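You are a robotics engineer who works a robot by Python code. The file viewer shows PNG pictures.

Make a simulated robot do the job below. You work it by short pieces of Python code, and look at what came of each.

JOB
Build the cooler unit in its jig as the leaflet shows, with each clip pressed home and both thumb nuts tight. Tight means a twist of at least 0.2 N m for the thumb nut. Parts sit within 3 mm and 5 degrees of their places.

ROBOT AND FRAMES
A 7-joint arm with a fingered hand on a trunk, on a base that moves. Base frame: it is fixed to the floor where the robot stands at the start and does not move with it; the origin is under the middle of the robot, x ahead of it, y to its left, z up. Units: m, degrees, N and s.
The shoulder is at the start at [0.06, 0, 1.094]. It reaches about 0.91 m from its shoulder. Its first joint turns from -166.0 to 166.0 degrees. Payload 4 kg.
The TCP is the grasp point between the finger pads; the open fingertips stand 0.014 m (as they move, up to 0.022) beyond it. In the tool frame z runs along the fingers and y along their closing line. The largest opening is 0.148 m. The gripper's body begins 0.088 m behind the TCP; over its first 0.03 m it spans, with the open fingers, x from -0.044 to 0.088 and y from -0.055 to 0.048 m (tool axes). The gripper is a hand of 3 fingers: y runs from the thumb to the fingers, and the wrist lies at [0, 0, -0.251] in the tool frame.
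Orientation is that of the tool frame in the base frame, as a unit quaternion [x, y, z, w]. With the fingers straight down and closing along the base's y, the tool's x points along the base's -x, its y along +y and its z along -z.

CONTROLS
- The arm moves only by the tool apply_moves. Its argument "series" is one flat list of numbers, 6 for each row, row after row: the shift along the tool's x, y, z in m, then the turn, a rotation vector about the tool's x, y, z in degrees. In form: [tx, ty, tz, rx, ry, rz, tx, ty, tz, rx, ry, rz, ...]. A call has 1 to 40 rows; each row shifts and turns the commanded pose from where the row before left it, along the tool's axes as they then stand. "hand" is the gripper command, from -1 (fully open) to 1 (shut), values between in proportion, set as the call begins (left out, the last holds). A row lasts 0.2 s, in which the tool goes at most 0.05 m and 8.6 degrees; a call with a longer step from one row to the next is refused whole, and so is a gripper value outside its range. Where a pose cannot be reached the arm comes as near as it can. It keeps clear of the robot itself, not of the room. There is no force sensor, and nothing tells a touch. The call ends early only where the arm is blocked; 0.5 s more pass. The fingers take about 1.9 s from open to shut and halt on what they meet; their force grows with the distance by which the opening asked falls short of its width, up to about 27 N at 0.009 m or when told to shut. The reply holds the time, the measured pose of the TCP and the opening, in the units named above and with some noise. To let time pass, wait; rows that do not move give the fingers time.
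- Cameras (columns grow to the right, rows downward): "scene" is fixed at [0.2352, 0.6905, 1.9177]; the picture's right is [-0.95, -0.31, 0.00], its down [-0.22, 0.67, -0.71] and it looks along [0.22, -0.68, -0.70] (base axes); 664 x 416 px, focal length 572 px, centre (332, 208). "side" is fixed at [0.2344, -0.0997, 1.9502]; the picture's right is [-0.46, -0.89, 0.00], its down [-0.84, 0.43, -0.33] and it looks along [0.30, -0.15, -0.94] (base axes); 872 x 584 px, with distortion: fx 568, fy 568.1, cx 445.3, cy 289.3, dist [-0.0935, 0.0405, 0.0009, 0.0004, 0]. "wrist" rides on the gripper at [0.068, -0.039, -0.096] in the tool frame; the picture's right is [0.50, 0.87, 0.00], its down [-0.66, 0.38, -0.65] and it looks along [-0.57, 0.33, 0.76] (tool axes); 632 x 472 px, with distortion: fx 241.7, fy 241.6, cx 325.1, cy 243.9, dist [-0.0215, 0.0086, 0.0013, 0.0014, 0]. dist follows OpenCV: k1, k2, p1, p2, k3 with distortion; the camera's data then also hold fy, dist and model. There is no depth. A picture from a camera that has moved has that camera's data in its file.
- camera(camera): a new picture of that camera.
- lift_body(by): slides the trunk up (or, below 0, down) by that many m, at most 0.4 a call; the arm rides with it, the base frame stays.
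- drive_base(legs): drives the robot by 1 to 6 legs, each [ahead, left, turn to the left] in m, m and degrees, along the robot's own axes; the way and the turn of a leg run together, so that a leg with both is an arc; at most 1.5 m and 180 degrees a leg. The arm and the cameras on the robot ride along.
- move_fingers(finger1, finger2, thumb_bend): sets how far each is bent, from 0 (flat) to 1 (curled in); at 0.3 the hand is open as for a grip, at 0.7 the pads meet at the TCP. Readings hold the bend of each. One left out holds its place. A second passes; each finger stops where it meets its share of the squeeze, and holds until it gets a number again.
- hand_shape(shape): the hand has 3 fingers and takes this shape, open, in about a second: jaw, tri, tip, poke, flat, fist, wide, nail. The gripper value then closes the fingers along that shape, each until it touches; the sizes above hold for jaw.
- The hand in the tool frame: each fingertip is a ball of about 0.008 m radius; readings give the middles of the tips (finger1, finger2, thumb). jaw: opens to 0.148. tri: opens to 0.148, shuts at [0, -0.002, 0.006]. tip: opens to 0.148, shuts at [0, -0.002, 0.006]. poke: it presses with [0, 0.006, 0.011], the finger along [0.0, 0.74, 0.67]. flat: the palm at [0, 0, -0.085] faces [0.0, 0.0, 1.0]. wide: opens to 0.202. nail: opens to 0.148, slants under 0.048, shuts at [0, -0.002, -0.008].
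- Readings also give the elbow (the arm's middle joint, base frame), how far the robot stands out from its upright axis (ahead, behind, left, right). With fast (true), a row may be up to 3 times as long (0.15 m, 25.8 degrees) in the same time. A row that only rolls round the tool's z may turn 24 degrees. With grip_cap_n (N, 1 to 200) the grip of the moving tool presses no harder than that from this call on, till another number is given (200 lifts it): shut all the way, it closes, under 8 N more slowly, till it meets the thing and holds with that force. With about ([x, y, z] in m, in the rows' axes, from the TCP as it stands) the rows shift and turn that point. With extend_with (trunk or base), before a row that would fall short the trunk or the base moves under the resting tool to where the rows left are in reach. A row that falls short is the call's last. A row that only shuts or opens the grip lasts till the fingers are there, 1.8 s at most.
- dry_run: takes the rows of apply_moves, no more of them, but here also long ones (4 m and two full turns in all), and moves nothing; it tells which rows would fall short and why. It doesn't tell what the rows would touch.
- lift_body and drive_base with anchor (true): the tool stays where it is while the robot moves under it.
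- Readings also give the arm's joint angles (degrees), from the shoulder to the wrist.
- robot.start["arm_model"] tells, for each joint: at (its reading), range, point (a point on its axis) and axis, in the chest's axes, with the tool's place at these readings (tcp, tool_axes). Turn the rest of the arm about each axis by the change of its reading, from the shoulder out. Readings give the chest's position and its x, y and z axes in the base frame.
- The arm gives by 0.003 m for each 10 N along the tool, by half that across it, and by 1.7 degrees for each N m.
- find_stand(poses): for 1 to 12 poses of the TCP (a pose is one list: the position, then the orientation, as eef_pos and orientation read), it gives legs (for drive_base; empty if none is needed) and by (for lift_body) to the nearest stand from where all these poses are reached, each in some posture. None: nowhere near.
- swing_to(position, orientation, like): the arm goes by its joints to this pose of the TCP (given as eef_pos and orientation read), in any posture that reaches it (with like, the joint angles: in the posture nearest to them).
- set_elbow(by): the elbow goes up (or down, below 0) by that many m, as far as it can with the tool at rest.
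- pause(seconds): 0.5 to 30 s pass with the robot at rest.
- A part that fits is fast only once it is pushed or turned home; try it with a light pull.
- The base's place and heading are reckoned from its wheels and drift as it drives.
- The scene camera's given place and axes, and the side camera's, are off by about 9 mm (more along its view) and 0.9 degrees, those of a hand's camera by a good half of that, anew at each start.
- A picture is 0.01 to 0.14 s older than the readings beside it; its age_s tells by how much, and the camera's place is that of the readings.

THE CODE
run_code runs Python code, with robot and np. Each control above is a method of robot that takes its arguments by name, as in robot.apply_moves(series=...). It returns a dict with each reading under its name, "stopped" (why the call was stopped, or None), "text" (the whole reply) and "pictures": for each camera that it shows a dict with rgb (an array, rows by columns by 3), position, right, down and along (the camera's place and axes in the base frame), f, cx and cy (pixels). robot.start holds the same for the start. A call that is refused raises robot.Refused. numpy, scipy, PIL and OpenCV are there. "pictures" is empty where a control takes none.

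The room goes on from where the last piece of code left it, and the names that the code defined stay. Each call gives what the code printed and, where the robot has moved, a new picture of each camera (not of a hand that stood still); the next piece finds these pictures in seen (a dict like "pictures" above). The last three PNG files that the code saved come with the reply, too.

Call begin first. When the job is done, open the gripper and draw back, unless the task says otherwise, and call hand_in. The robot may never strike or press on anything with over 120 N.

Request:
begin()

```text
The code runs in /workdir/runs/start0.
t: 0.0
eef_pos: [0.1332, -0.2873, 1.1299]
orientation: [0.0, 1.0, 0.001, 0.001]
grip_width: 0.148
shape: jaw
bend: [0.3, 0.3, 0.3]
fingertips: [[0.0709, 0.0406, 0.0058], [-0.0713, 0.041, 0.0058], [0.0003, -0.0817, 0.0059]]
joint angles: [-7.1, -30.3, -59.2, 116.0, -26.0, 81.6, -134.2]
elbow: [-0.0882, -0.0482, 1.3948]
trunk travel left (down, up): [-0.529, 0.061]
robot x, y, heading: [-0.0005, -0.0017, -0.0]
stands out: [0.261, 0.285, 0.317, 0.379]
chest position: [-0.0001, 0.0008, 1.0941]
chest axes: [[1.0, 0.0, 0.0001], [0.0, 1.0, 0.0], [-0.0001, 0.0, 1.0]]
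at 0 s; pictures: scene, wrist, side
```

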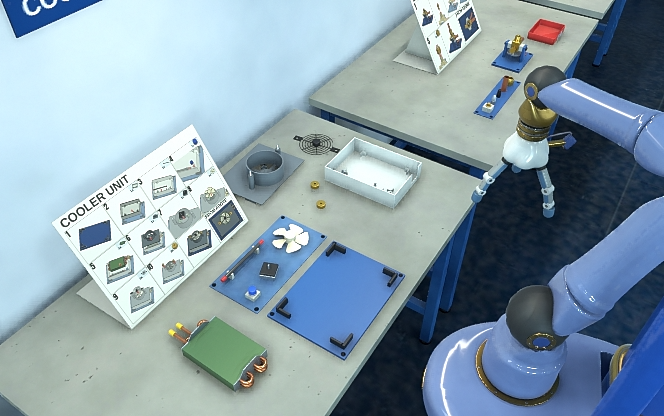

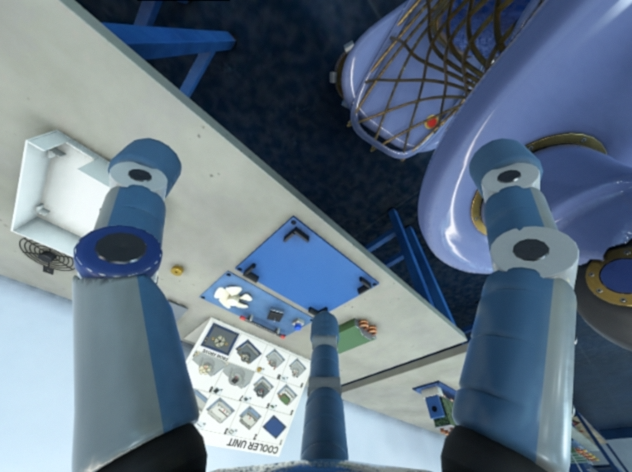

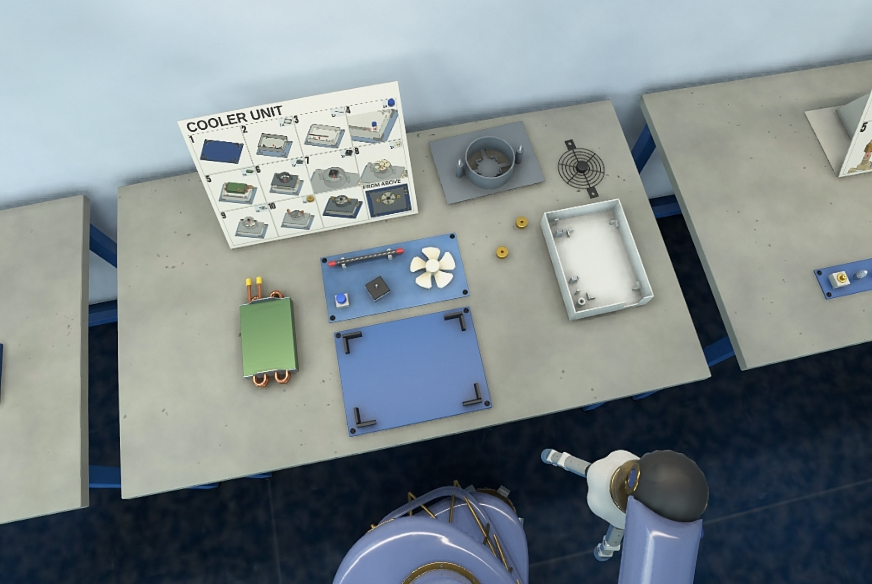

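```python
from PIL import Image
import cv2, os
print(robot.start.keys())
for k,v in robot.start.items():
    if k not in('pictures','text'): print(k, v)
for c,p in robot.start['pictures'].items():
    print(c,{k:(v if k!='rgb' else v.shape) for k,v in p.items()})
def crop(img,box,s,name):
    x0,y0,x1,y1=box
    im=cv2.resize(img[y0:y1,x0:x1],None,fx=s,fy=s,interpolation=cv2.INTER_CUBIC)
    Image.fromarray(im).save(name)
P=robot.start['pictures']
crop(P['side']['rgb'],(170,70,430,260),5,'a.png')
crop(P['side']['rgb'],(220,100,680,450),3,'b.png')
crop(P['scene']['rgb'],(40,110,440,400),3,'c.png')
```

```text
dict_keys(['stopped', 'text', 't', 'eef_pos', 'orientation', 'grip_width', 'shape', 'bend', 'fingertips', 'joint angles', 'elbow', 'trunk travel left (down, up)', 'robot x, y, heading', 'stands out', 'chest position', 'chest axes', 'pictures', 'arm_model'])
stopped None
t 0.0
eef_pos [0.1332, -0.2873, 1.1299]
orientation [0.0, 1.0, 0.001, 0.001]
grip_width 0.148
shape jaw
bend [0.3, 0.3, 0.3]
fingertips [[0.0709, 0.0406, 0.0058], [-0.0713, 0.041, 0.0058], [0.0003, -0.0817, 0.0059]]
joint angles [-7.1, -30.3, -59.2, 116.0, -26.0, 81.6, -134.2]
elbow [-0.0882, -0.0482, 1.3948]
trunk travel left (down, up) [-0.529, 0.061]
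robot x, y, heading [-0.0005, -0.0017, -0.0]
stands out [0.261, 0.285, 0.317, 0.379]
chest position [-0.0001, 0.0008, 1.0941]
chest axes [[1.0, 0.0, 0.0001], [0.0, 1.0, 0.0], [-0.0001, 0.0, 1.0]]
arm_model {'at': [-7.09, -30.27, -59.19, 116.01, -25.95, 81.57, -134.2], 'range': [[-164.0, 164.0], [-84.0, 118.0], [-147.0, 147.0], [2.0, 147.0], [-164.0, 164.0], [-115.0, 115.0], [-172.0, 172.0]], 'point': [[0.0601, 0.0, -0.1617], [0.0601, 0.0, 0.0002], [0.0096, -0.0063, 0.0874], [-0.0884, -0.0501, 0.3003], [-0.0227, -0.1363, 0.3176], [0.1332, -0.2879, 0.2853], [0.1332, -0.2879, 0.2153]], 'axis': [[-0.0001, 0.0, -1.0], [-0.1234, 0.9924, 0.0], [-0.5002, -0.0622, 0.8637], [0.673, 0.5997, 0.4329], [0.7091, -0.6897, -0.1468], [0.6973, 0.7168, 0.0], [-0.0001, 0.0001, -1.0]], 'slides': [False, False, False, False, False, False, False], 'tcp': [0.1332, -0.2879, 0.0347], 'tool_axes': [[-1.0, 0.0001, 0.0001], [0.0001, 1.0, 0.0001], [-0.0001, 0.0001, -1.0]]}
scene {'position': array([0.2352, 0.6905, 1.9177]), 'right': array([-0.9514, -0.3079,  0.    ]), 'down': array([-0.2153,  0.6653, -0.7148]), 'along': array([ 0.2201, -0.6801, -0.6993]), 'f': 571.5, 'cx': 332.0, 'cy': 208.0, 'age_s': 0.034, 'rgb': (416, 664, 3)}
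wrist {'position': array([ 0.0642, -0.3273,  1.225 ]), 'right': array([-4.985e-01,  8.670e-01, -7.000e-04]), 'down': array([0.6551, 0.3771, 0.6548]), 'along': array([ 0.5679,  0.3259, -0.7559]), 'f': 241.7, 'cx': 325.1, 'cy': 243.9, 'fy': 241.6, 'dist': array([-0.0215,  0.0086,  0.0013,  0.0014,  0.    ]), 'model': 'radial', 'age_s': 0.036, 'rgb': (472, 632, 3)}
side {'position': array([ 0.2344, -0.0997,  1.9502]), 'right': array([-0.4555, -0.8903,  0.    ]), 'down': array([-0.8389,  0.4292, -0.3347]), 'along': array([ 0.2979, -0.1524, -0.9423]), 'f': 568.0, 'cx': 445.3, 'cy': 289.3, 'fy': 568.1, 'dist': array([-0.0935,  0.0405,  0.0009,  0.0004,  0.    ]), 'model': 'radial', 'age_s': 0.051, 'rgb': (584, 872, 3)}
at 0 s; pictures: a.png, b.png, c.png
```

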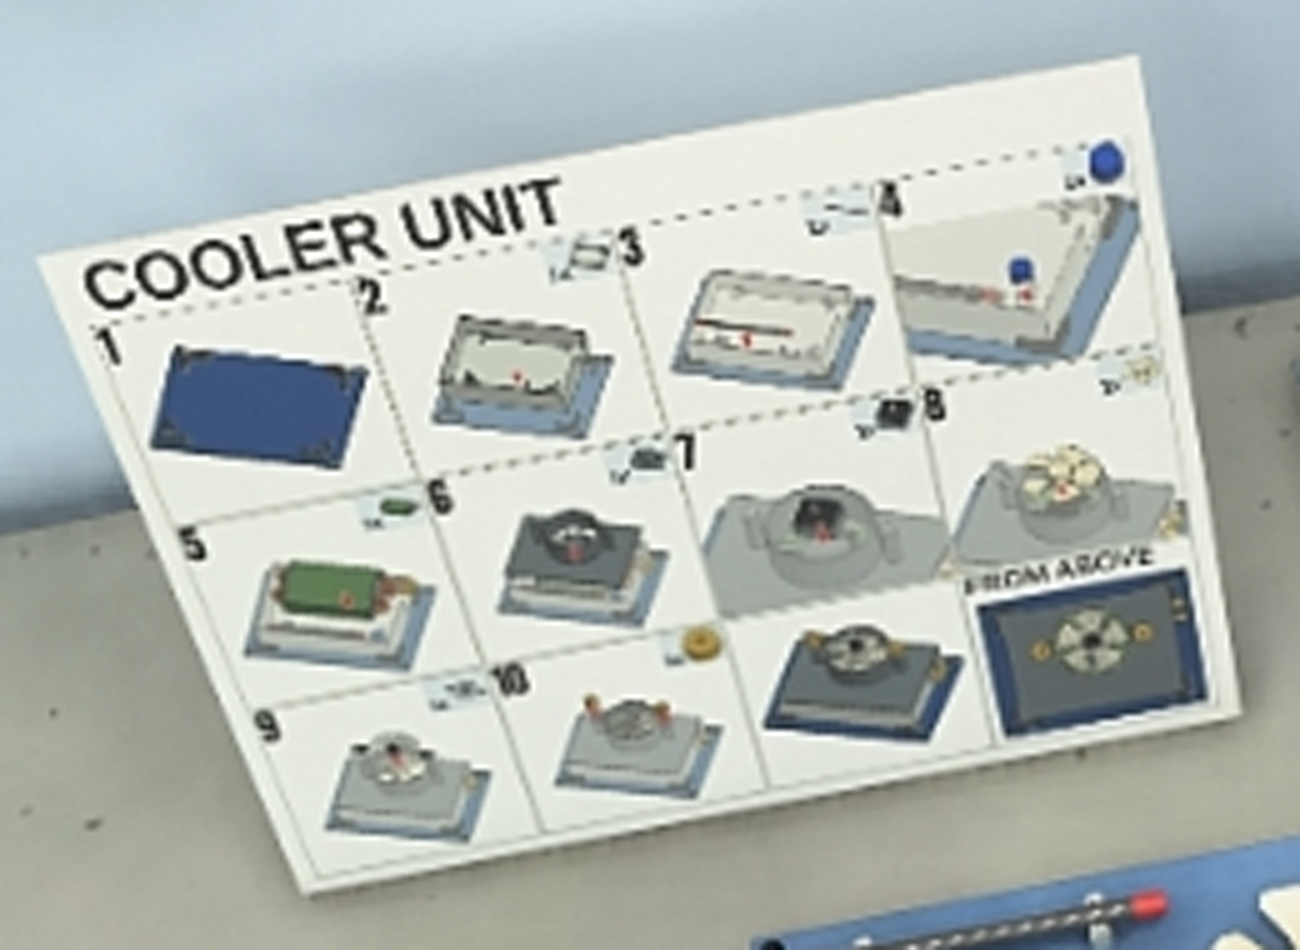

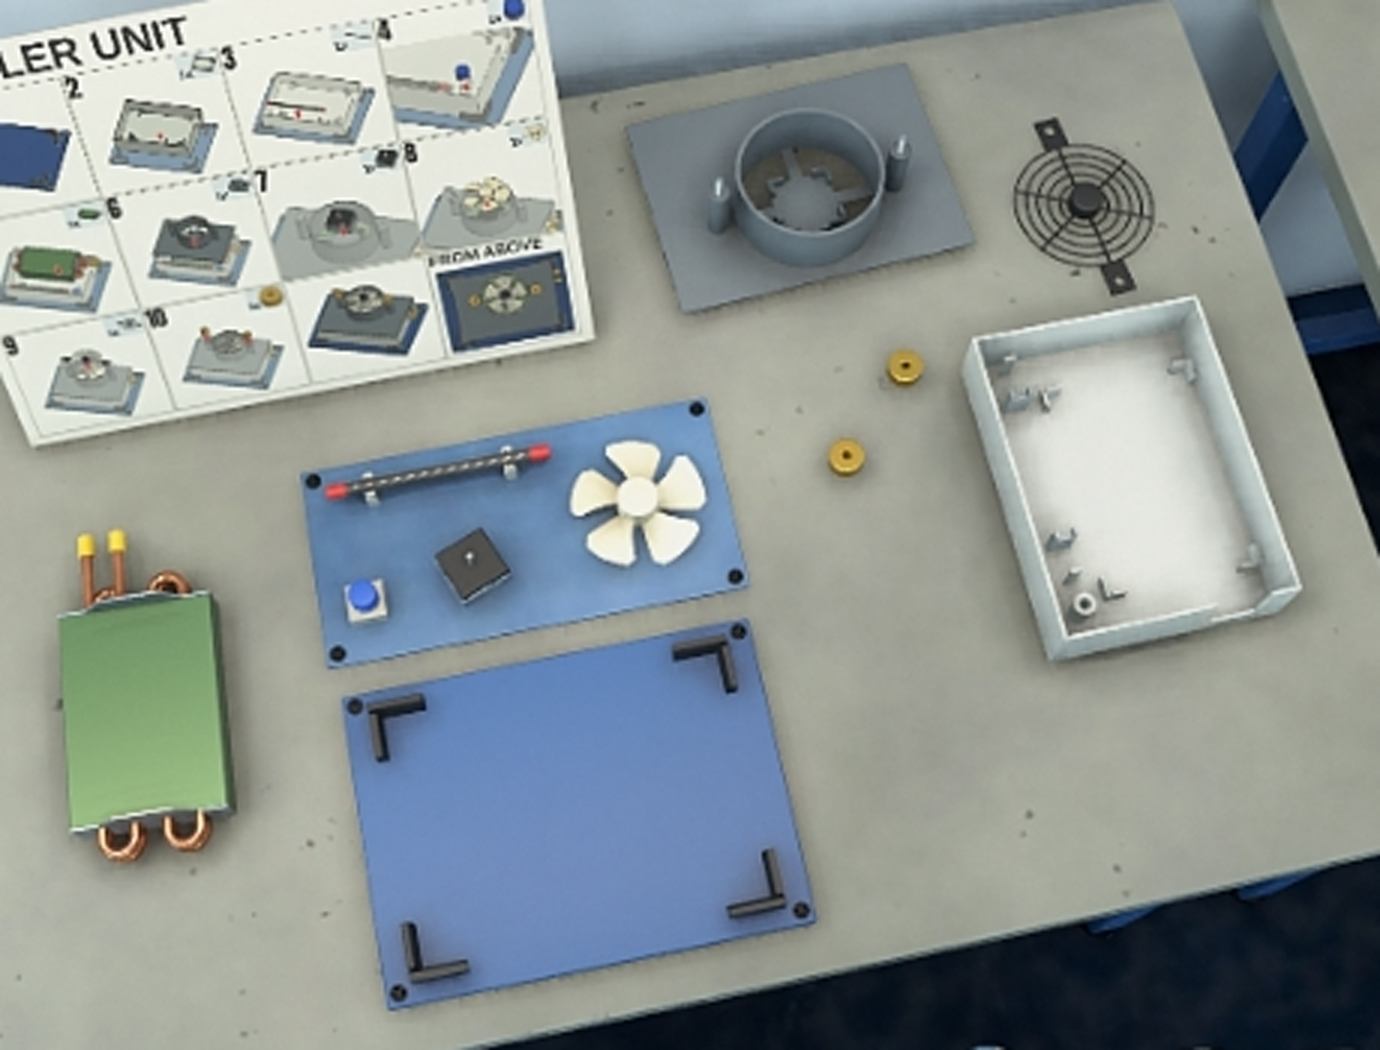

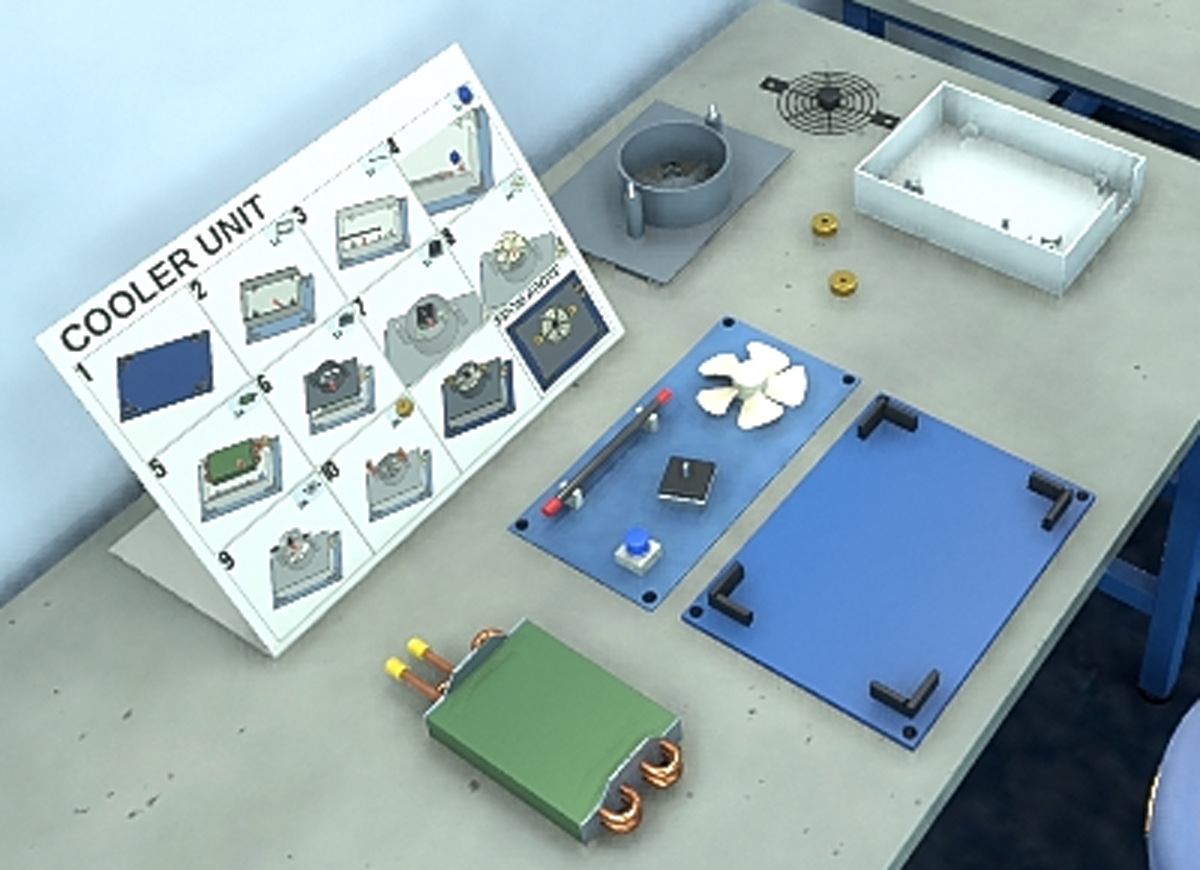

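```python
from scipy.spatial.transform import Rotation as Rot
np.set_printoptions(precision=4,suppress=True,linewidth=150)
def Kd(p):
    K=np.array([[p['f'],0,p['cx']],[0,p.get('fy',p['f']),p['cy']],[0,0,1.]])
    return K,np.array(p.get('dist',np.zeros(5)),float)
def Rc(p):
    R=np.array([p['right'],p['down'],p['along']]).T
    u,s,vt=np.linalg.svd(R); return u@vt
def ray(p,uv):
    K,d=Kd(p)
    n=cv2.undistortPointsIter(np.array([[uv]],float),K,d,None,None,(3,50,1e-9))[0,0]
    r=Rc(p)@np.array([n[0],n[1],1]); return np.array(p['position']),r/np.linalg.norm(r)
def onz(p,uv,z):
    o,r=ray(p,uv); return o+r*(z-o[2])/r[2]
def proj(p,X):
    K,d=Kd(p); X=np.atleast_2d(X).astype(float)
    Xc=(X-p['position'])@Rc(p)
    return cv2.projectPoints(Xc,np.zeros(3),np.zeros(3),K,d)[0][:,0]
def tri(obs):
    A=np.zeros((3,3));b=np.zeros(3)
    for p,uv in obs:
        o,r=ray(p,uv);M=np.eye(3)-np.outer(r,r);A+=M;b+=M@o
    X=np.linalg.solve(A,b)
    return X,[np.round(proj(p,X)[0]-uv,1) for p,uv in obs]
S=P['side'];C=P['scene']
def sb(x,y): return (220+(x+.5)/3-.5,100+(y+.5)/3-.5)
def sc(x,y): return (40+(x+.5)/3-.5,110+(y+.5)/3-.5)
pts={'jigFL':((355,707),(696,611)),'jigFR':((739,631),(881,403)),'jigNR':((801,910),(1084,495)),'jigNL':((399,992),(909,732)),
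'trayFL':((313,481),(521,524)),'trayFR':((697,409),(728,322)),'trayNR':((735,577),(848,380)),'trayNL':((338,653),(649,597)),
'nut1':((905,366),(824,220)),'nut2':((846,456),(843,279)),'blue':((363,592),(636,536)),'shaft':((470,553),(686,463)),
'caseA':((973,339),(856,173)),'caseB':((1197,297),(945,82)),'caseC':((1302,592),(1146,157)),'caseD':((1057,640),(1066,255)),
'stud1':((719,178),(631,183)),'stud2':((902,136),(713,104)),'grill':((1086,198),(829,94)),
'leafBL':((35,445),(275,655)),'leafBR':((594,338),(627,331))}
for k,(a,b) in pts.items():
    print(k,*tri([(S,sb(*a)),(C,sc(*b))]))
print(tri([(S,(178,121.5)),(C,sc(37,340))]),tri([(S,(397.5,81)),(C,sc(456,43))]))
```

```text
jigFL [ 0.6226 -0.0369  0.7656] [array([-0.4, -0.8]), array([0.7, 0.3])]
jigFR [ 0.5532 -0.3129  0.748 ] [array([-0.6, -1.2]), array([1. , 0.4])]
jigNR [ 0.3506 -0.2543  0.7614] [array([-0.7, -1.3]), array([1.1, 0.3])]
jigNL [0.4249 0.0171 0.7675] [array([-0.6, -1.2]), array([1.1, 0.4])]
trayFL [ 0.8015 -0.0786  0.7581] [array([-0.2, -0.4]), array([0.3, 0.2])]
trayFR [ 0.7268 -0.3683  0.7468] [array([-0.3, -0.6]), array([0.5, 0.3])]
trayNR [ 0.5912 -0.3298  0.7493] [array([-0.5, -1. ]), array([0.8, 0.4])]
trayNL [ 0.6671 -0.0418  0.7595] [array([-0.3, -0.5]), array([0.5, 0.2])]
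nut1 [ 0.6842 -0.5289  0.7527] [array([-0.5, -0.9]), array([0.7, 0.3])]
nut2 [ 0.6369 -0.4494  0.7563] [array([-0.4, -0.9]), array([0.7, 0.3])]
blue [ 0.6914 -0.0776  0.7865] [array([-0.3, -0.5]), array([0.5, 0.2])]
shaft [ 0.6808 -0.1591  0.7916] [array([-0.2, -0.3]), array([0.3, 0.1])]
caseA [ 0.6673 -0.5762  0.7825] [array([-0.1, -0.2]), array([0.1, 0.1])]
caseB [ 0.623  -0.7547  0.7786] [array([-0.4, -0.9]), array([0.6, 0.3])]
caseC [ 0.3845 -0.6855  0.7878] [array([-1.4, -2.3]), array([1.8, 0.5])]
caseD [ 0.4294 -0.5003  0.8032] [array([-0.5, -0.9]), array([0.7, 0.2])]
stud1 [ 0.8632 -0.4586  0.8145] [array([0.2, 0.5]), array([-0.4, -0.2])]
stud2 [ 0.8359 -0.607   0.8087] [array([0.1, 0.3]), array([-0.2, -0.1])]
grill [ 0.755  -0.7455  0.7379] [array([-0.2, -0.5]), array([0.4, 0.2])]
leafBL [0.9269 0.1024 0.7617] [array([-0.2, -0.3]), array([0.3, 0.2])]
leafBR [ 0.8137 -0.3231  0.7524] [array([0.1, 0.2]), array([-0.1, -0.1])]
(array([1.0736, 0.061 , 1.0355]), [array([0.4, 0.8]), array([-0.7, -0.5])]) (array([ 0.9671, -0.3667,  1.0241]), [array([0.3, 0.7]), array([-0.5, -0.4])])
at 0 s; pictures: none, as the robot has not moved
```

```python
r=robot.camera(camera='wrist')
print(r.keys()); print(r['text'])
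for i in range(6):
    r=robot.camera(camera='wrist')
    p=r['pictures']['wrist']
    print(r.get('t'),r.get('eef_pos'),r.get('orientation'),r.get('joint angles'),p['position'],p['along'])
def Rdown(yaw):
    # yaw=0: tool x=-X, y=+Y, z=-Z
    return Rot.from_euler('z',yaw,degrees=True).as_matrix()@np.diag([-1.,1,-1])
def q(R): return [float(x) for x in Rot.from_matrix(R).as_quat()]
for n,x in dict(jig=(0.488,-0.147,0.8),lid=(0.85,-0.533,0.8),case=(0.526,-0.629,0.8),grill=(0.755,-0.7455,0.76),coil=(0.69,0.13,0.78),heater=(0.76,-0.17,0.78)).items():
    try:
        r=robot.find_stand(poses=[list(x)+q(Rdown(-15))]); print(n,r['text'])
    except Exception as e: print(n,e)
```

```text
dict_keys(['stopped', 'text', 'taken', 'pictures'])
taken
None None None None [ 0.0642 -0.3273  1.225 ] [ 0.5679  0.3259 -0.7559]
None None None None [ 0.0642 -0.3273  1.225 ] [ 0.5679  0.3259 -0.7559]
None None None None [ 0.0642 -0.3273  1.225 ] [ 0.5679  0.3259 -0.7559]
None None None None [ 0.0642 -0.3273  1.225 ] [ 0.5679  0.3259 -0.7559]
None None None None [ 0.0642 -0.3273  1.225 ] [ 0.5679  0.3259 -0.7559]
None None None None [ 0.0642 -0.3273  1.225 ] [ 0.5679  0.3259 -0.7559]
jig legs: []
by: 0.0
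lid legs: [[0.3, -0.3, 0.0]]
by: -0.2
case legs: [[0.075, -0.3, 0.0]]
by: 0.0
grill legs: [[0.3, -0.3, 0.0]]
by: -0.2
coil legs: [[0.15, 0.0, 0.0]]
by: 0.0
heater legs: [[0.225, 0.0, 0.0]]
by: -0.2
at 0 s; pictures: scene, wrist, side
```

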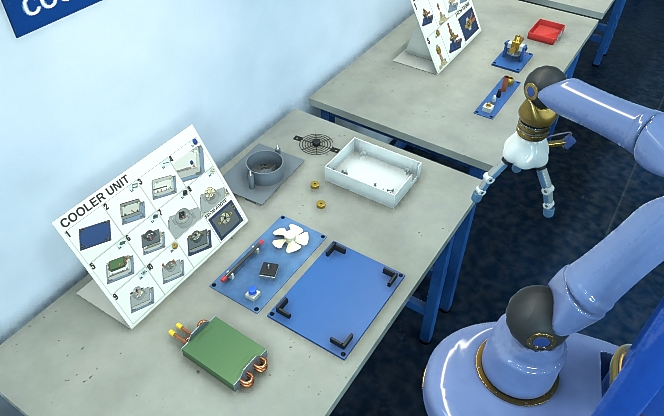

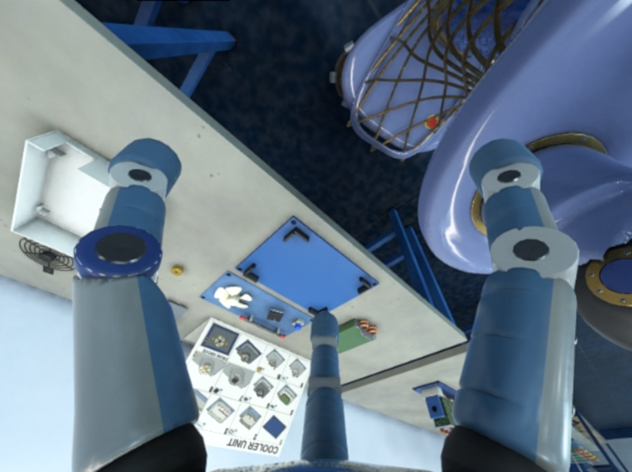

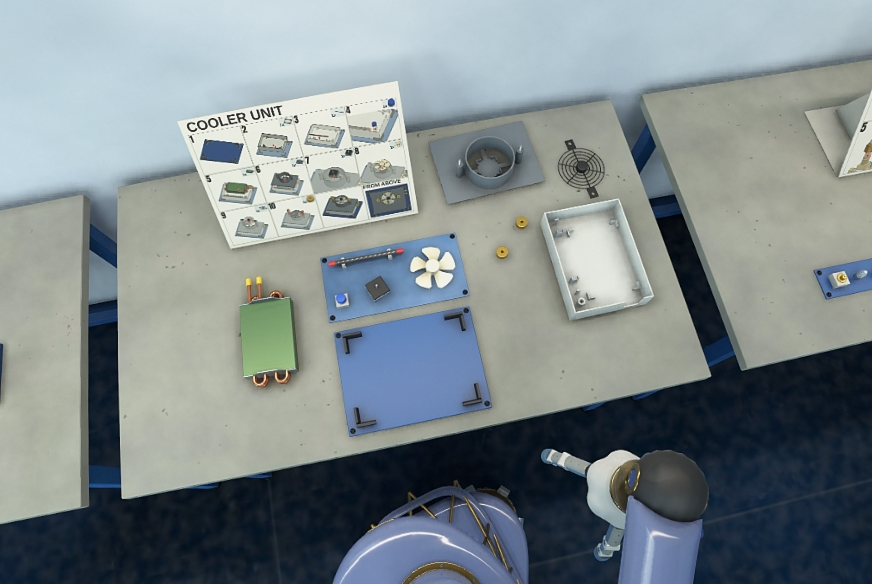

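```python
W=P['wrist']
crop(S['rgb'],(310,440,570,584),4,'a.png')
crop(C['rgb'],(400,240,664,416),4,'b.png')
crop(W['rgb'],(310,0,632,340),3,'c.png')
for uv in [(121,498),(710,377),(611,99),(118,188)]: print('table',onz(S,uv,0.75))
for z in (0.75,0.8,0.85,0.9):
    print(z,[onz(S,uv,z)[:2] for uv in [(335,580),(370,533),(420,517),(480,535),(520,583)]])
    print('  ',[onz(C,uv,z)[:2] for uv in [(422,400),(430,358),(460,330),(500,322)]])
    print('  ',[onz(W,uv,z)[:2] for uv in [(545,0),(480,85),(435,150),(419,205),(435,255),(480,272)]])
AM=robot.start['arm_model']
at=np.array(AM['at']);AP=np.array(AM['point']);AX=np.array(AM['axis']);AX/=np.linalg.norm(AX,axis=1)[:,None]
RNG=np.array(AM['range'])
T0=np.array(AM['tcp']);R0=np.array(AM['tool_axes']).T
def fk(qd):
    R=np.eye(3);t=np.zeros(3);pts=[]
    for i in range(7):
        pts.append(R@AP[i]+t)
        Ri=Rot.from_rotvec(AX[i]*np.radians(qd[i]-at[i])).as_matrix()
        t=t+R@(AP[i]-Ri@AP[i]);R=R@Ri
    return R@T0+t,R@R0,np.array(pts)
print(fk(np.zeros(7)))
```

```text
table [0.5132 0.5045 0.75  ]
table [ 0.1733 -0.7128  0.75  ]
table [ 0.8851 -0.916   0.75  ]
table [1.2205 0.3064 0.75  ]
0.75 [array([0.1794, 0.1687]), array([0.2272, 0.0712]), array([ 0.2096, -0.0305]), array([ 0.1255, -0.1207]), array([ 0.0123, -0.1481])]
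   [array([0.2326, 0.0627]), array([ 0.2358, -0.0445]), array([ 0.1818, -0.1416]), array([ 0.093 , -0.1943])]
   [array([-0.1219, -0.0825]), array([-0.0121, -0.0742]), array([ 0.1034, -0.0578]), array([0.2118, 0.0047]), array([0.3067, 0.1556]), array([0.29  , 0.3208])]
0.8 [array([0.1817, 0.1575]), array([0.2275, 0.0641]), array([ 0.2106, -0.0333]), array([ 0.13  , -0.1198]), array([ 0.0216, -0.1461])]
   [array([0.2327, 0.0896]), array([ 0.2358, -0.013 ]), array([ 0.1841, -0.1059]), array([ 0.0991, -0.1564])]
   [array([-0.1023, -0.1083]), array([-0.0041, -0.1008]), array([ 0.0992, -0.0862]), array([ 0.1963, -0.0303]), array([0.2812, 0.1047]), array([0.2662, 0.2526])]
0.85 [array([0.184 , 0.1463]), array([0.2278, 0.0569]), array([ 0.2117, -0.0362]), array([ 0.1345, -0.1189]), array([ 0.0308, -0.1441])]
   [array([0.2329, 0.1165]), array([0.2357, 0.0184]), array([ 0.1864, -0.0703]), array([ 0.1052, -0.1185])]
   [array([-0.0827, -0.134 ]), array([ 0.0039, -0.1275]), array([ 0.0951, -0.1145]), array([ 0.1807, -0.0652]), array([0.2557, 0.0539]), array([0.2424, 0.1844])]
0.9 [array([0.1863, 0.1352]), array([0.2281, 0.0498]), array([ 0.2127, -0.0391]), array([ 0.1391, -0.1181]), array([ 0.0401, -0.142 ])]
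   [array([0.233 , 0.1434]), array([0.2357, 0.0499]), array([ 0.1887, -0.0347]), array([ 0.1113, -0.0806])]
   [array([-0.0631, -0.1598]), array([ 0.012 , -0.1541]), array([ 0.091 , -0.1429]), array([ 0.1652, -0.1001]), array([0.2301, 0.0031]), array([0.2187, 0.1162])]
(array([ 0.0601, -0.    ,  0.9107]), array([[ 0.0003, -1.    ,  0.    ],
       [ 1.    ,  0.0003,  0.    ],
       [-0.    ,  0.    ,  1.    ]]), array([[ 0.0601,  0.    , -0.1617],
       [ 0.0601,  0.    ,  0.0002],
       [ 0.0601, -0.    ,  0.1012],
       [ 0.0966, -0.0001,  0.3368],
       [ 0.0601, -0.    ,  0.4403],
       [ 0.0601,  0.    ,  0.6601],
       [ 0.0601,  0.    ,  0.7301]]))
at 0 s; pictures: a.png, b.png, c.png
```

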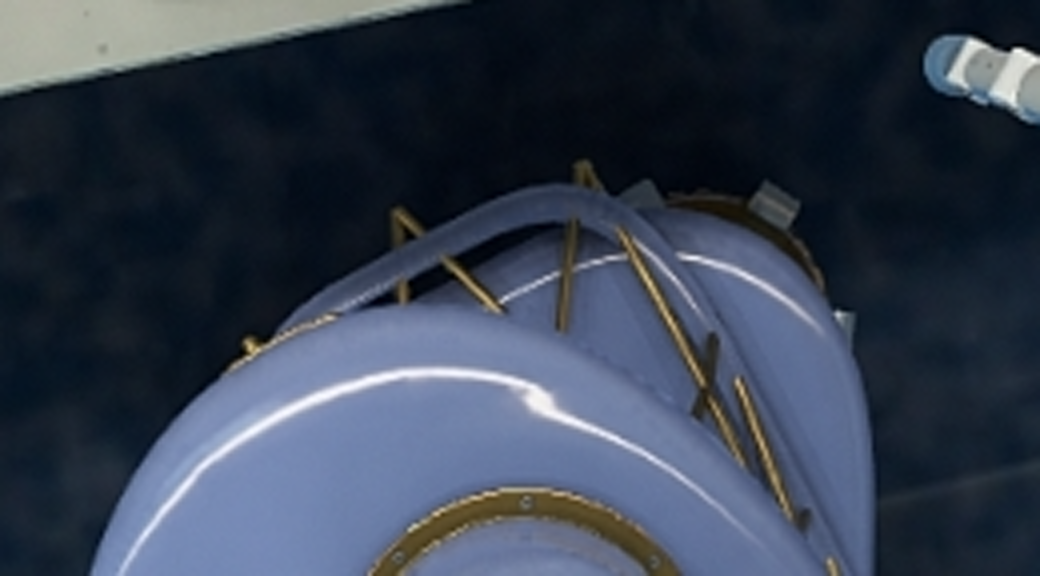

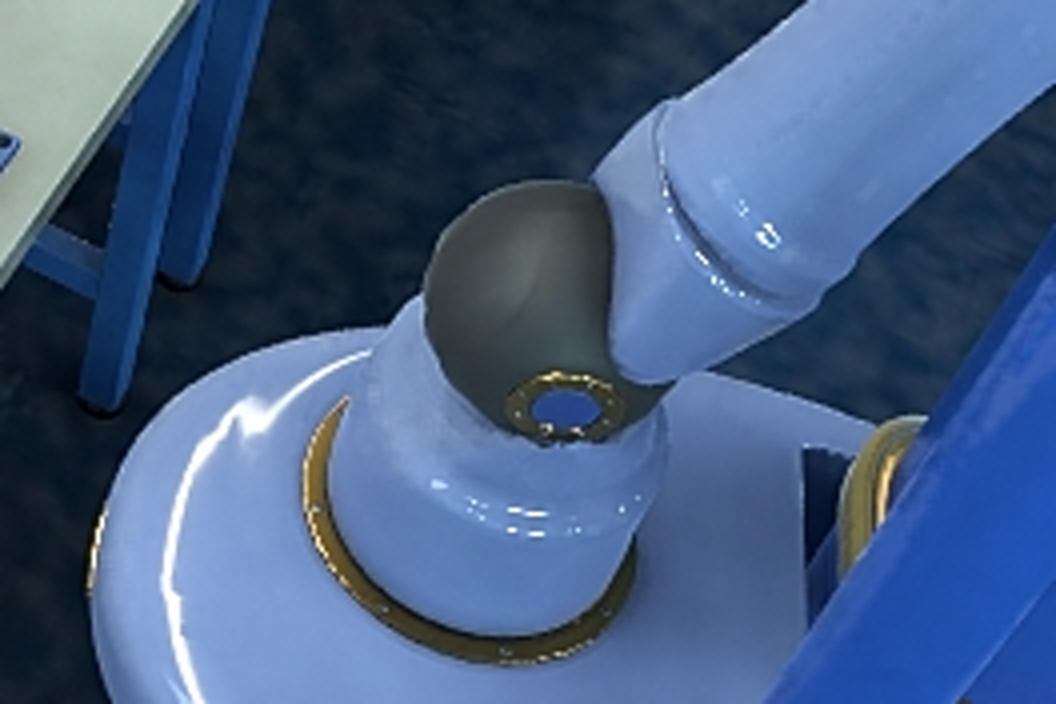

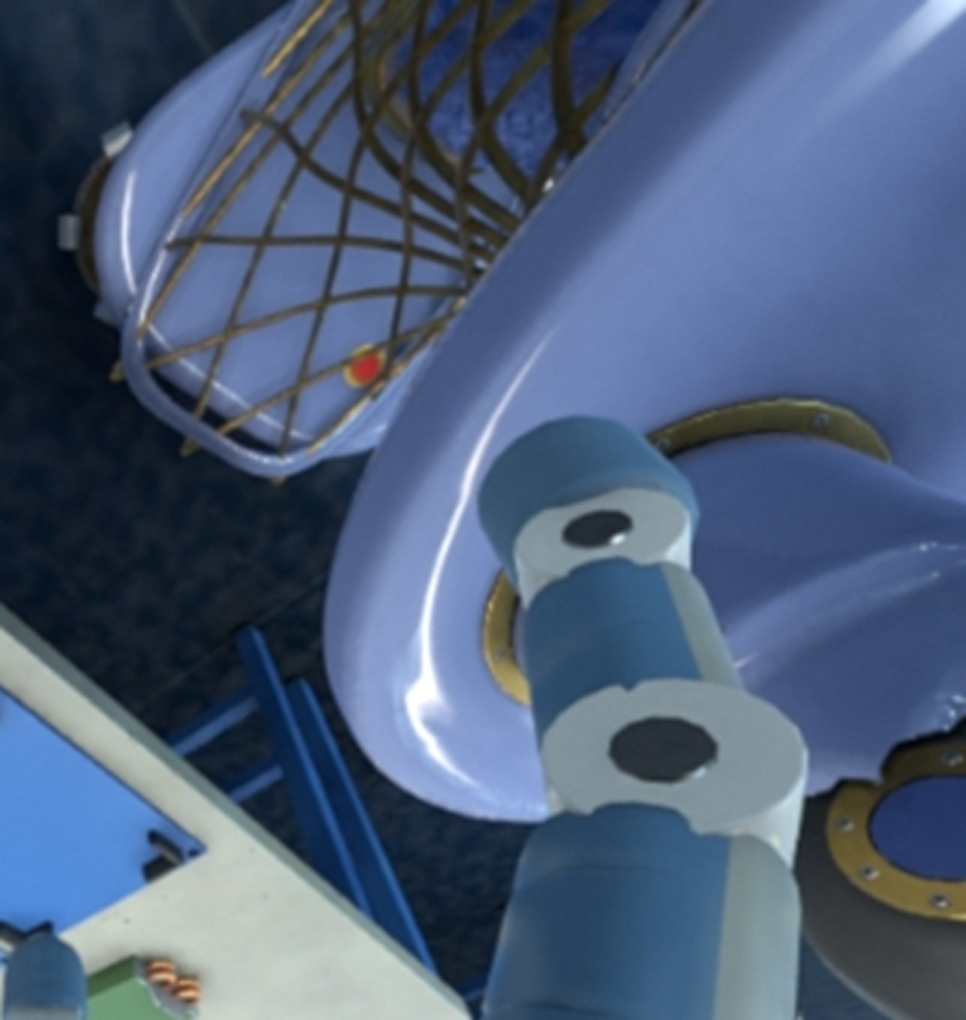

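```python
class St: pass
st=St(); st.P=np.array([0.1332,-0.2879,1.1288]); st.R=Rdown(0); st.r=robot.start
LOG=[]
def meas(r=None):
    r=r or st.r
    return np.array(r['eef_pos']),Rot.from_quat(r['orientation']).as_matrix()
def upd(r):
    if 'eef_pos' in r: st.r=r; LOG.append({k:v for k,v in r.items() if k not in('pictures','text')})
    if r.get('stopped'): print('STOPPED:',r['stopped'])
    return r
def sync():
    st.P,st.R=meas()
def rows_to(P0,R0,P1,R1,step=0.035,rstep=6.):
    dv=Rot.from_matrix(R0.T@R1).as_rotvec(degrees=True)
    n=int(max(1,np.ceil(np.linalg.norm(P1-P0)/step-1e-9),np.ceil(np.linalg.norm(dv)/rstep-1e-9)))
    rows=[];R=R0.copy()
    for i in range(n):
        rows.append(list(R.T@((P1-P0)/n))+list(dv/n))
        R=R@Rot.from_rotvec(dv/n,degrees=True).as_matrix()
    return rows
def flat(rows): return [float(x) for r in rows for x in r]
def show(tag=''):
    P_,R_=meas()
    print(tag,'t',st.r['t'],'pos',P_,'err mm',np.round((P_-st.P)*1e3,1),'rot err',np.round(Rot.from_matrix(R_@st.R.T).as_rotvec(degrees=True),2),'w',st.r['grip_width'],'q',st.r['joint angles'],'chest z',st.r['chest position'][2])
def go(P1=None,R1=None,step=0.035,rstep=6.,quiet=False,**kw):
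    P1=st.P.copy() if P1 is None else np.array(P1,float); R1=st.R if R1 is None else R1
    rows=rows_to(st.P,st.R,P1,R1,step,rstep)
    for i in range(0,len(rows),40):
        r=upd(robot.apply_moves(series=flat(rows[i:i+40]),**kw))
        if r.get('stopped'):
            print(r['text']); sync(); return r
    st.P=P1;st.R=R1.copy()
    if not quiet: show()
    return r
def dry(P1,R1=None):
    R1=st.R if R1 is None else R1
    rows=rows_to(st.P,st.R,np.array(P1,float),R1,0.05,8.)
    print(robot.dry_run(series=flat(rows))['text'])
dry([0.08,-0.40,0.80],Rdown(50))
r=go([0.08,-0.40,1.0],Rdown(50)); print(r['text'], r['pictures'].keys())
```

```text
every row is in reach
fingertips at the last pose, as now bent (base frame): [[0.003, -0.428, 0.794], [0.094, -0.319, 0.794], [0.143, -0.453, 0.794]]
 t 2.3 pos [ 0.0804 -0.4009  0.9991] err mm [ 0.4 -0.9 -0.9] rot err [0.21 0.1  0.16] w 0.148 q [-33.8, -66.2, -80.3, 111.6, -64.3, 89.8, -172.7] chest z 1.0943
t: 2.3
eef_pos: [0.0804, -0.4009, 0.9991]
orientation: [-0.424, 0.906, 0.002, 0.0]
grip_width: 0.148
shape: jaw
bend: [0.3, 0.3, 0.3]
fingertips: [[0.0709, 0.0406, 0.0058], [-0.0713, 0.041, 0.0058], [0.0003, -0.0817, 0.0059]]
joint angles: [-33.8, -66.2, -80.3, 111.6, -64.3, 89.8, -172.7]
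elbow: [-0.174, -0.2023, 1.2339]
joints allow a turn about the tool's z of: [360.0, 0.0]
trunk travel left (down, up): [-0.529, 0.061]
robot x, y, heading: [-0.0005, -0.0017, -0.0]
stands out: [0.261, 0.285, 0.318, 0.509]
chest position: [0.0001, 0.0011, 1.0943]
chest axes: [[1.0, 0.0, -0.0001], [0.0, 1.0, -0.0003], [0.0001, 0.0003, 1.0]] dict_keys([])
at 2 s; pictures: scene, wrist, side
```

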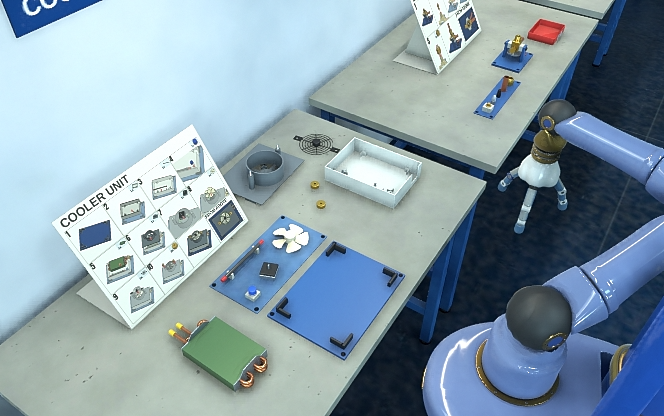

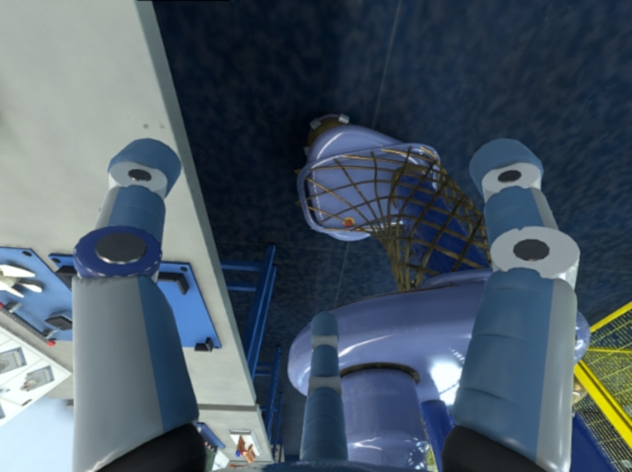

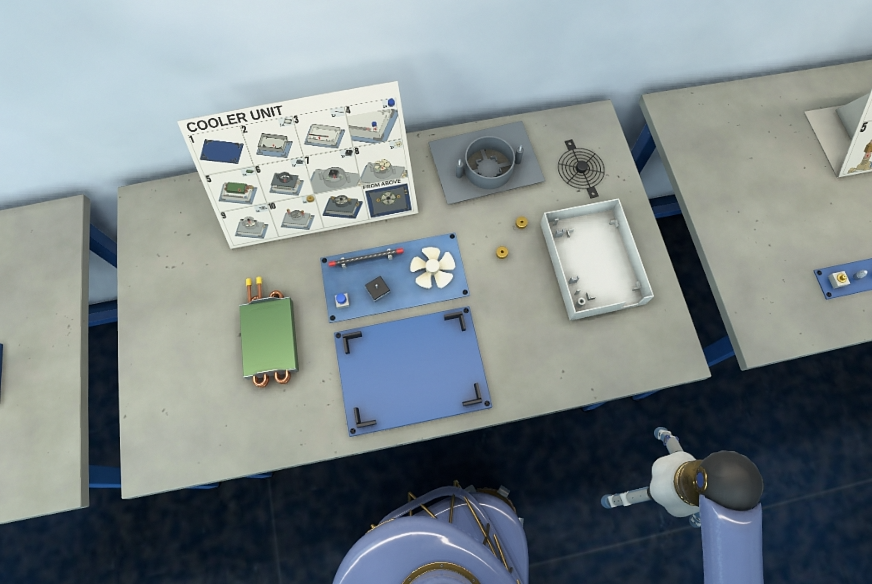

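```python
def wpic(): return robot.camera(camera='wrist')['pictures']['wrist']
w1=seen['wrist']
dry([0.08,-0.42,0.74],Rdown(20))
r=go([0.08,-0.42,0.74],Rdown(20))
w2=wpic()
Image.fromarray(cv2.resize(w2['rgb'][::-1,::-1].copy(),None,fx=2,fy=2,interpolation=cv2.INTER_CUBIC)).save('a.png')
```

```text
every row is in reach
fingertips at the last pose, as now bent (base frame): [[-0.001, -0.406, 0.734], [0.133, -0.357, 0.734], [0.108, -0.497, 0.734]]
 t 4.5 pos [ 0.0809 -0.4197  0.7402] err mm [0.9 0.3 0.2] rot err [-0.09 -0.13 -0.08] w 0.148 q [-47.4, -73.4, -121.8, 111.5, -84.4, 54.7, -137.7] chest z 1.0952
at 5 s; pictures: scene, wrist, side, a.png
```

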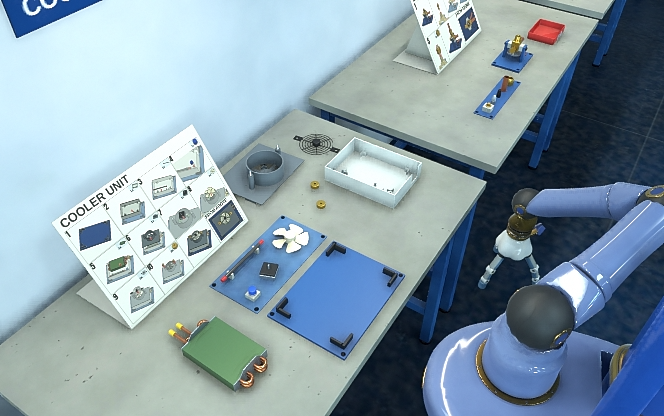

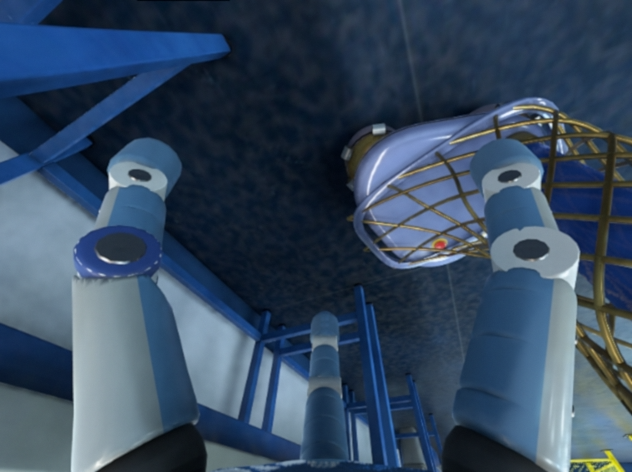

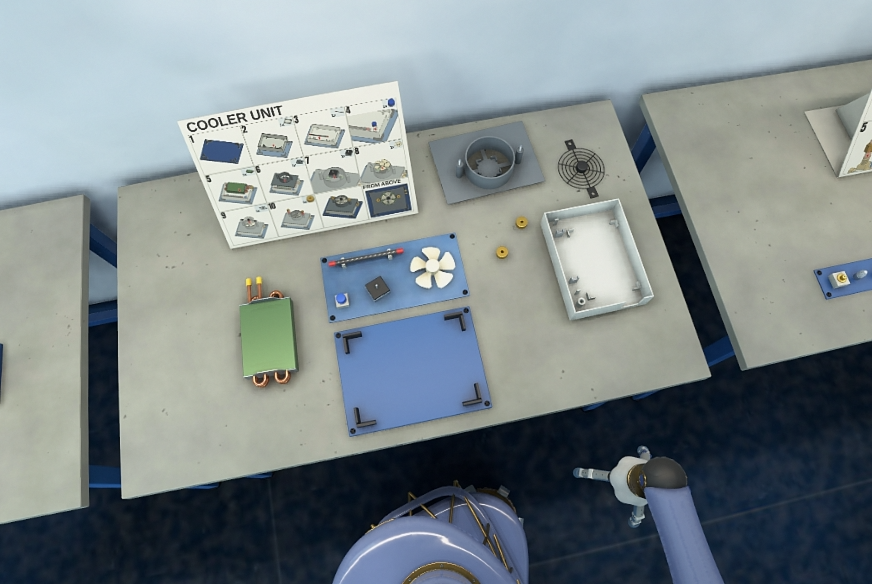

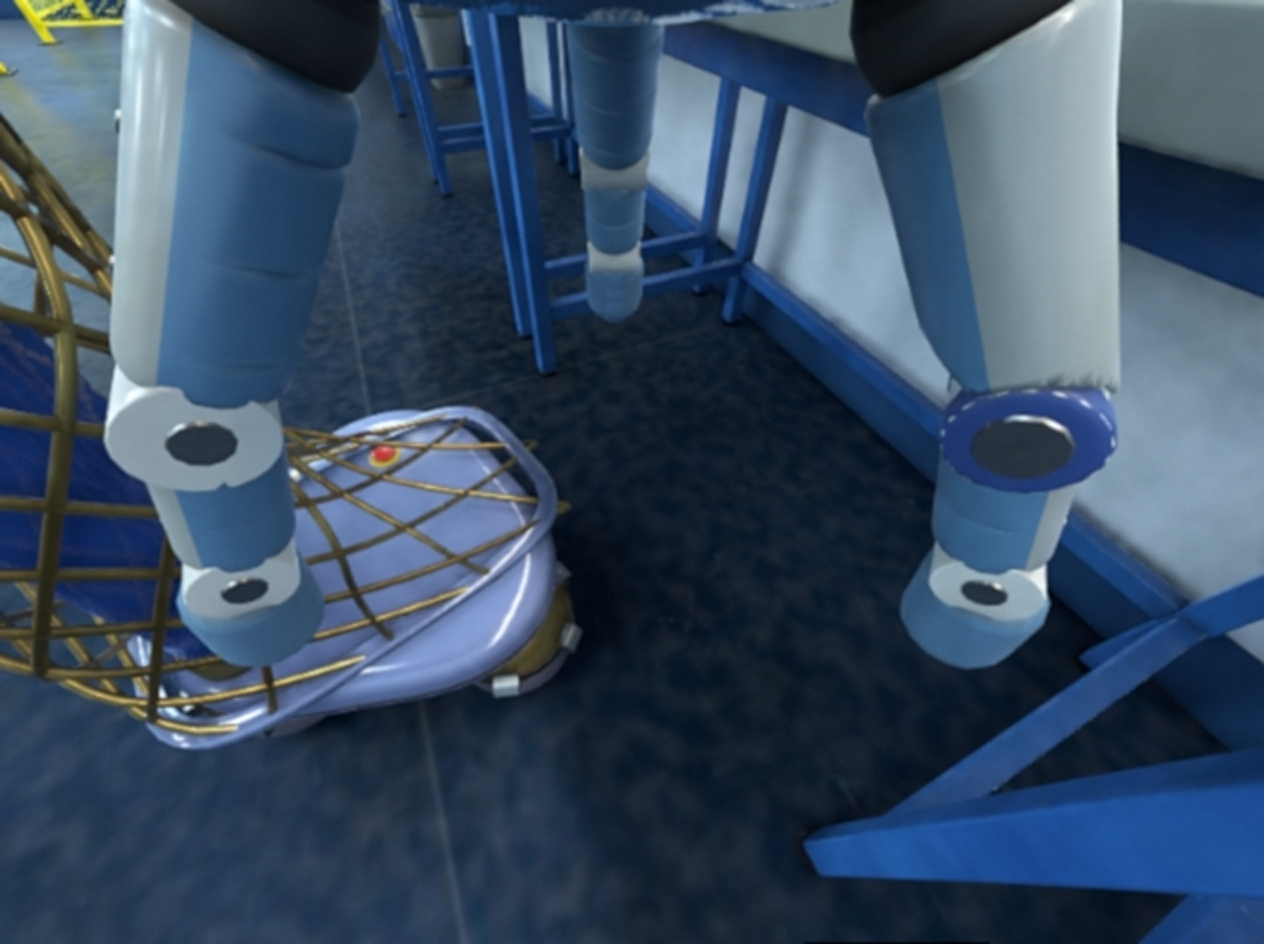

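```python
CR=np.array([0.4985,0.867,0.0]);CR/=np.linalg.norm(CR)
def Rt(yaw,tilt):
    # tilt>0 raises the camera's view
    return Rdown(yaw)@Rot.from_rotvec(-CR*tilt,degrees=True).as_matrix()
print(Rt(35,25)@np.array([-0.568,0.326,0.756]))
dry([0.08,-0.40,0.76],Rt(40,25))
r=go([0.08,-0.40,0.76],Rt(40,25))
w3=wpic()
Image.fromarray(cv2.resize(w3['rgb'][::-1,::-1].copy(),None,fx=2,fy=2,interpolation=cv2.INTER_CUBIC)).save('a.png')
```

```text
[ 0.3878  0.8266 -0.4084]
would fall short: row 4 (row 4: joint 2, 7 at its end (1 is at the shoulder); short by 0.005 m and 7.0 degrees; another posture of the arm reaches the last pose; with extend_with the robot looks for a place from which the rows are in reach)
fingertips at the last pose, as now bent (base frame): [[0.001, -0.408, 0.737], [0.106, -0.328, 0.789], [0.135, -0.457, 0.737]]
 t 6.0 pos [ 0.0815 -0.4027  0.7576] err mm [ 1.5 -2.7 -2.4] rot err [-4.5   2.64 -4.14] w 0.148 q [-45.0, -82.4, -113.1, 97.3, -65.3, 73.7, -172.9] chest z 1.0904
at 6 s; pictures: scene, wrist, side, a.png
```

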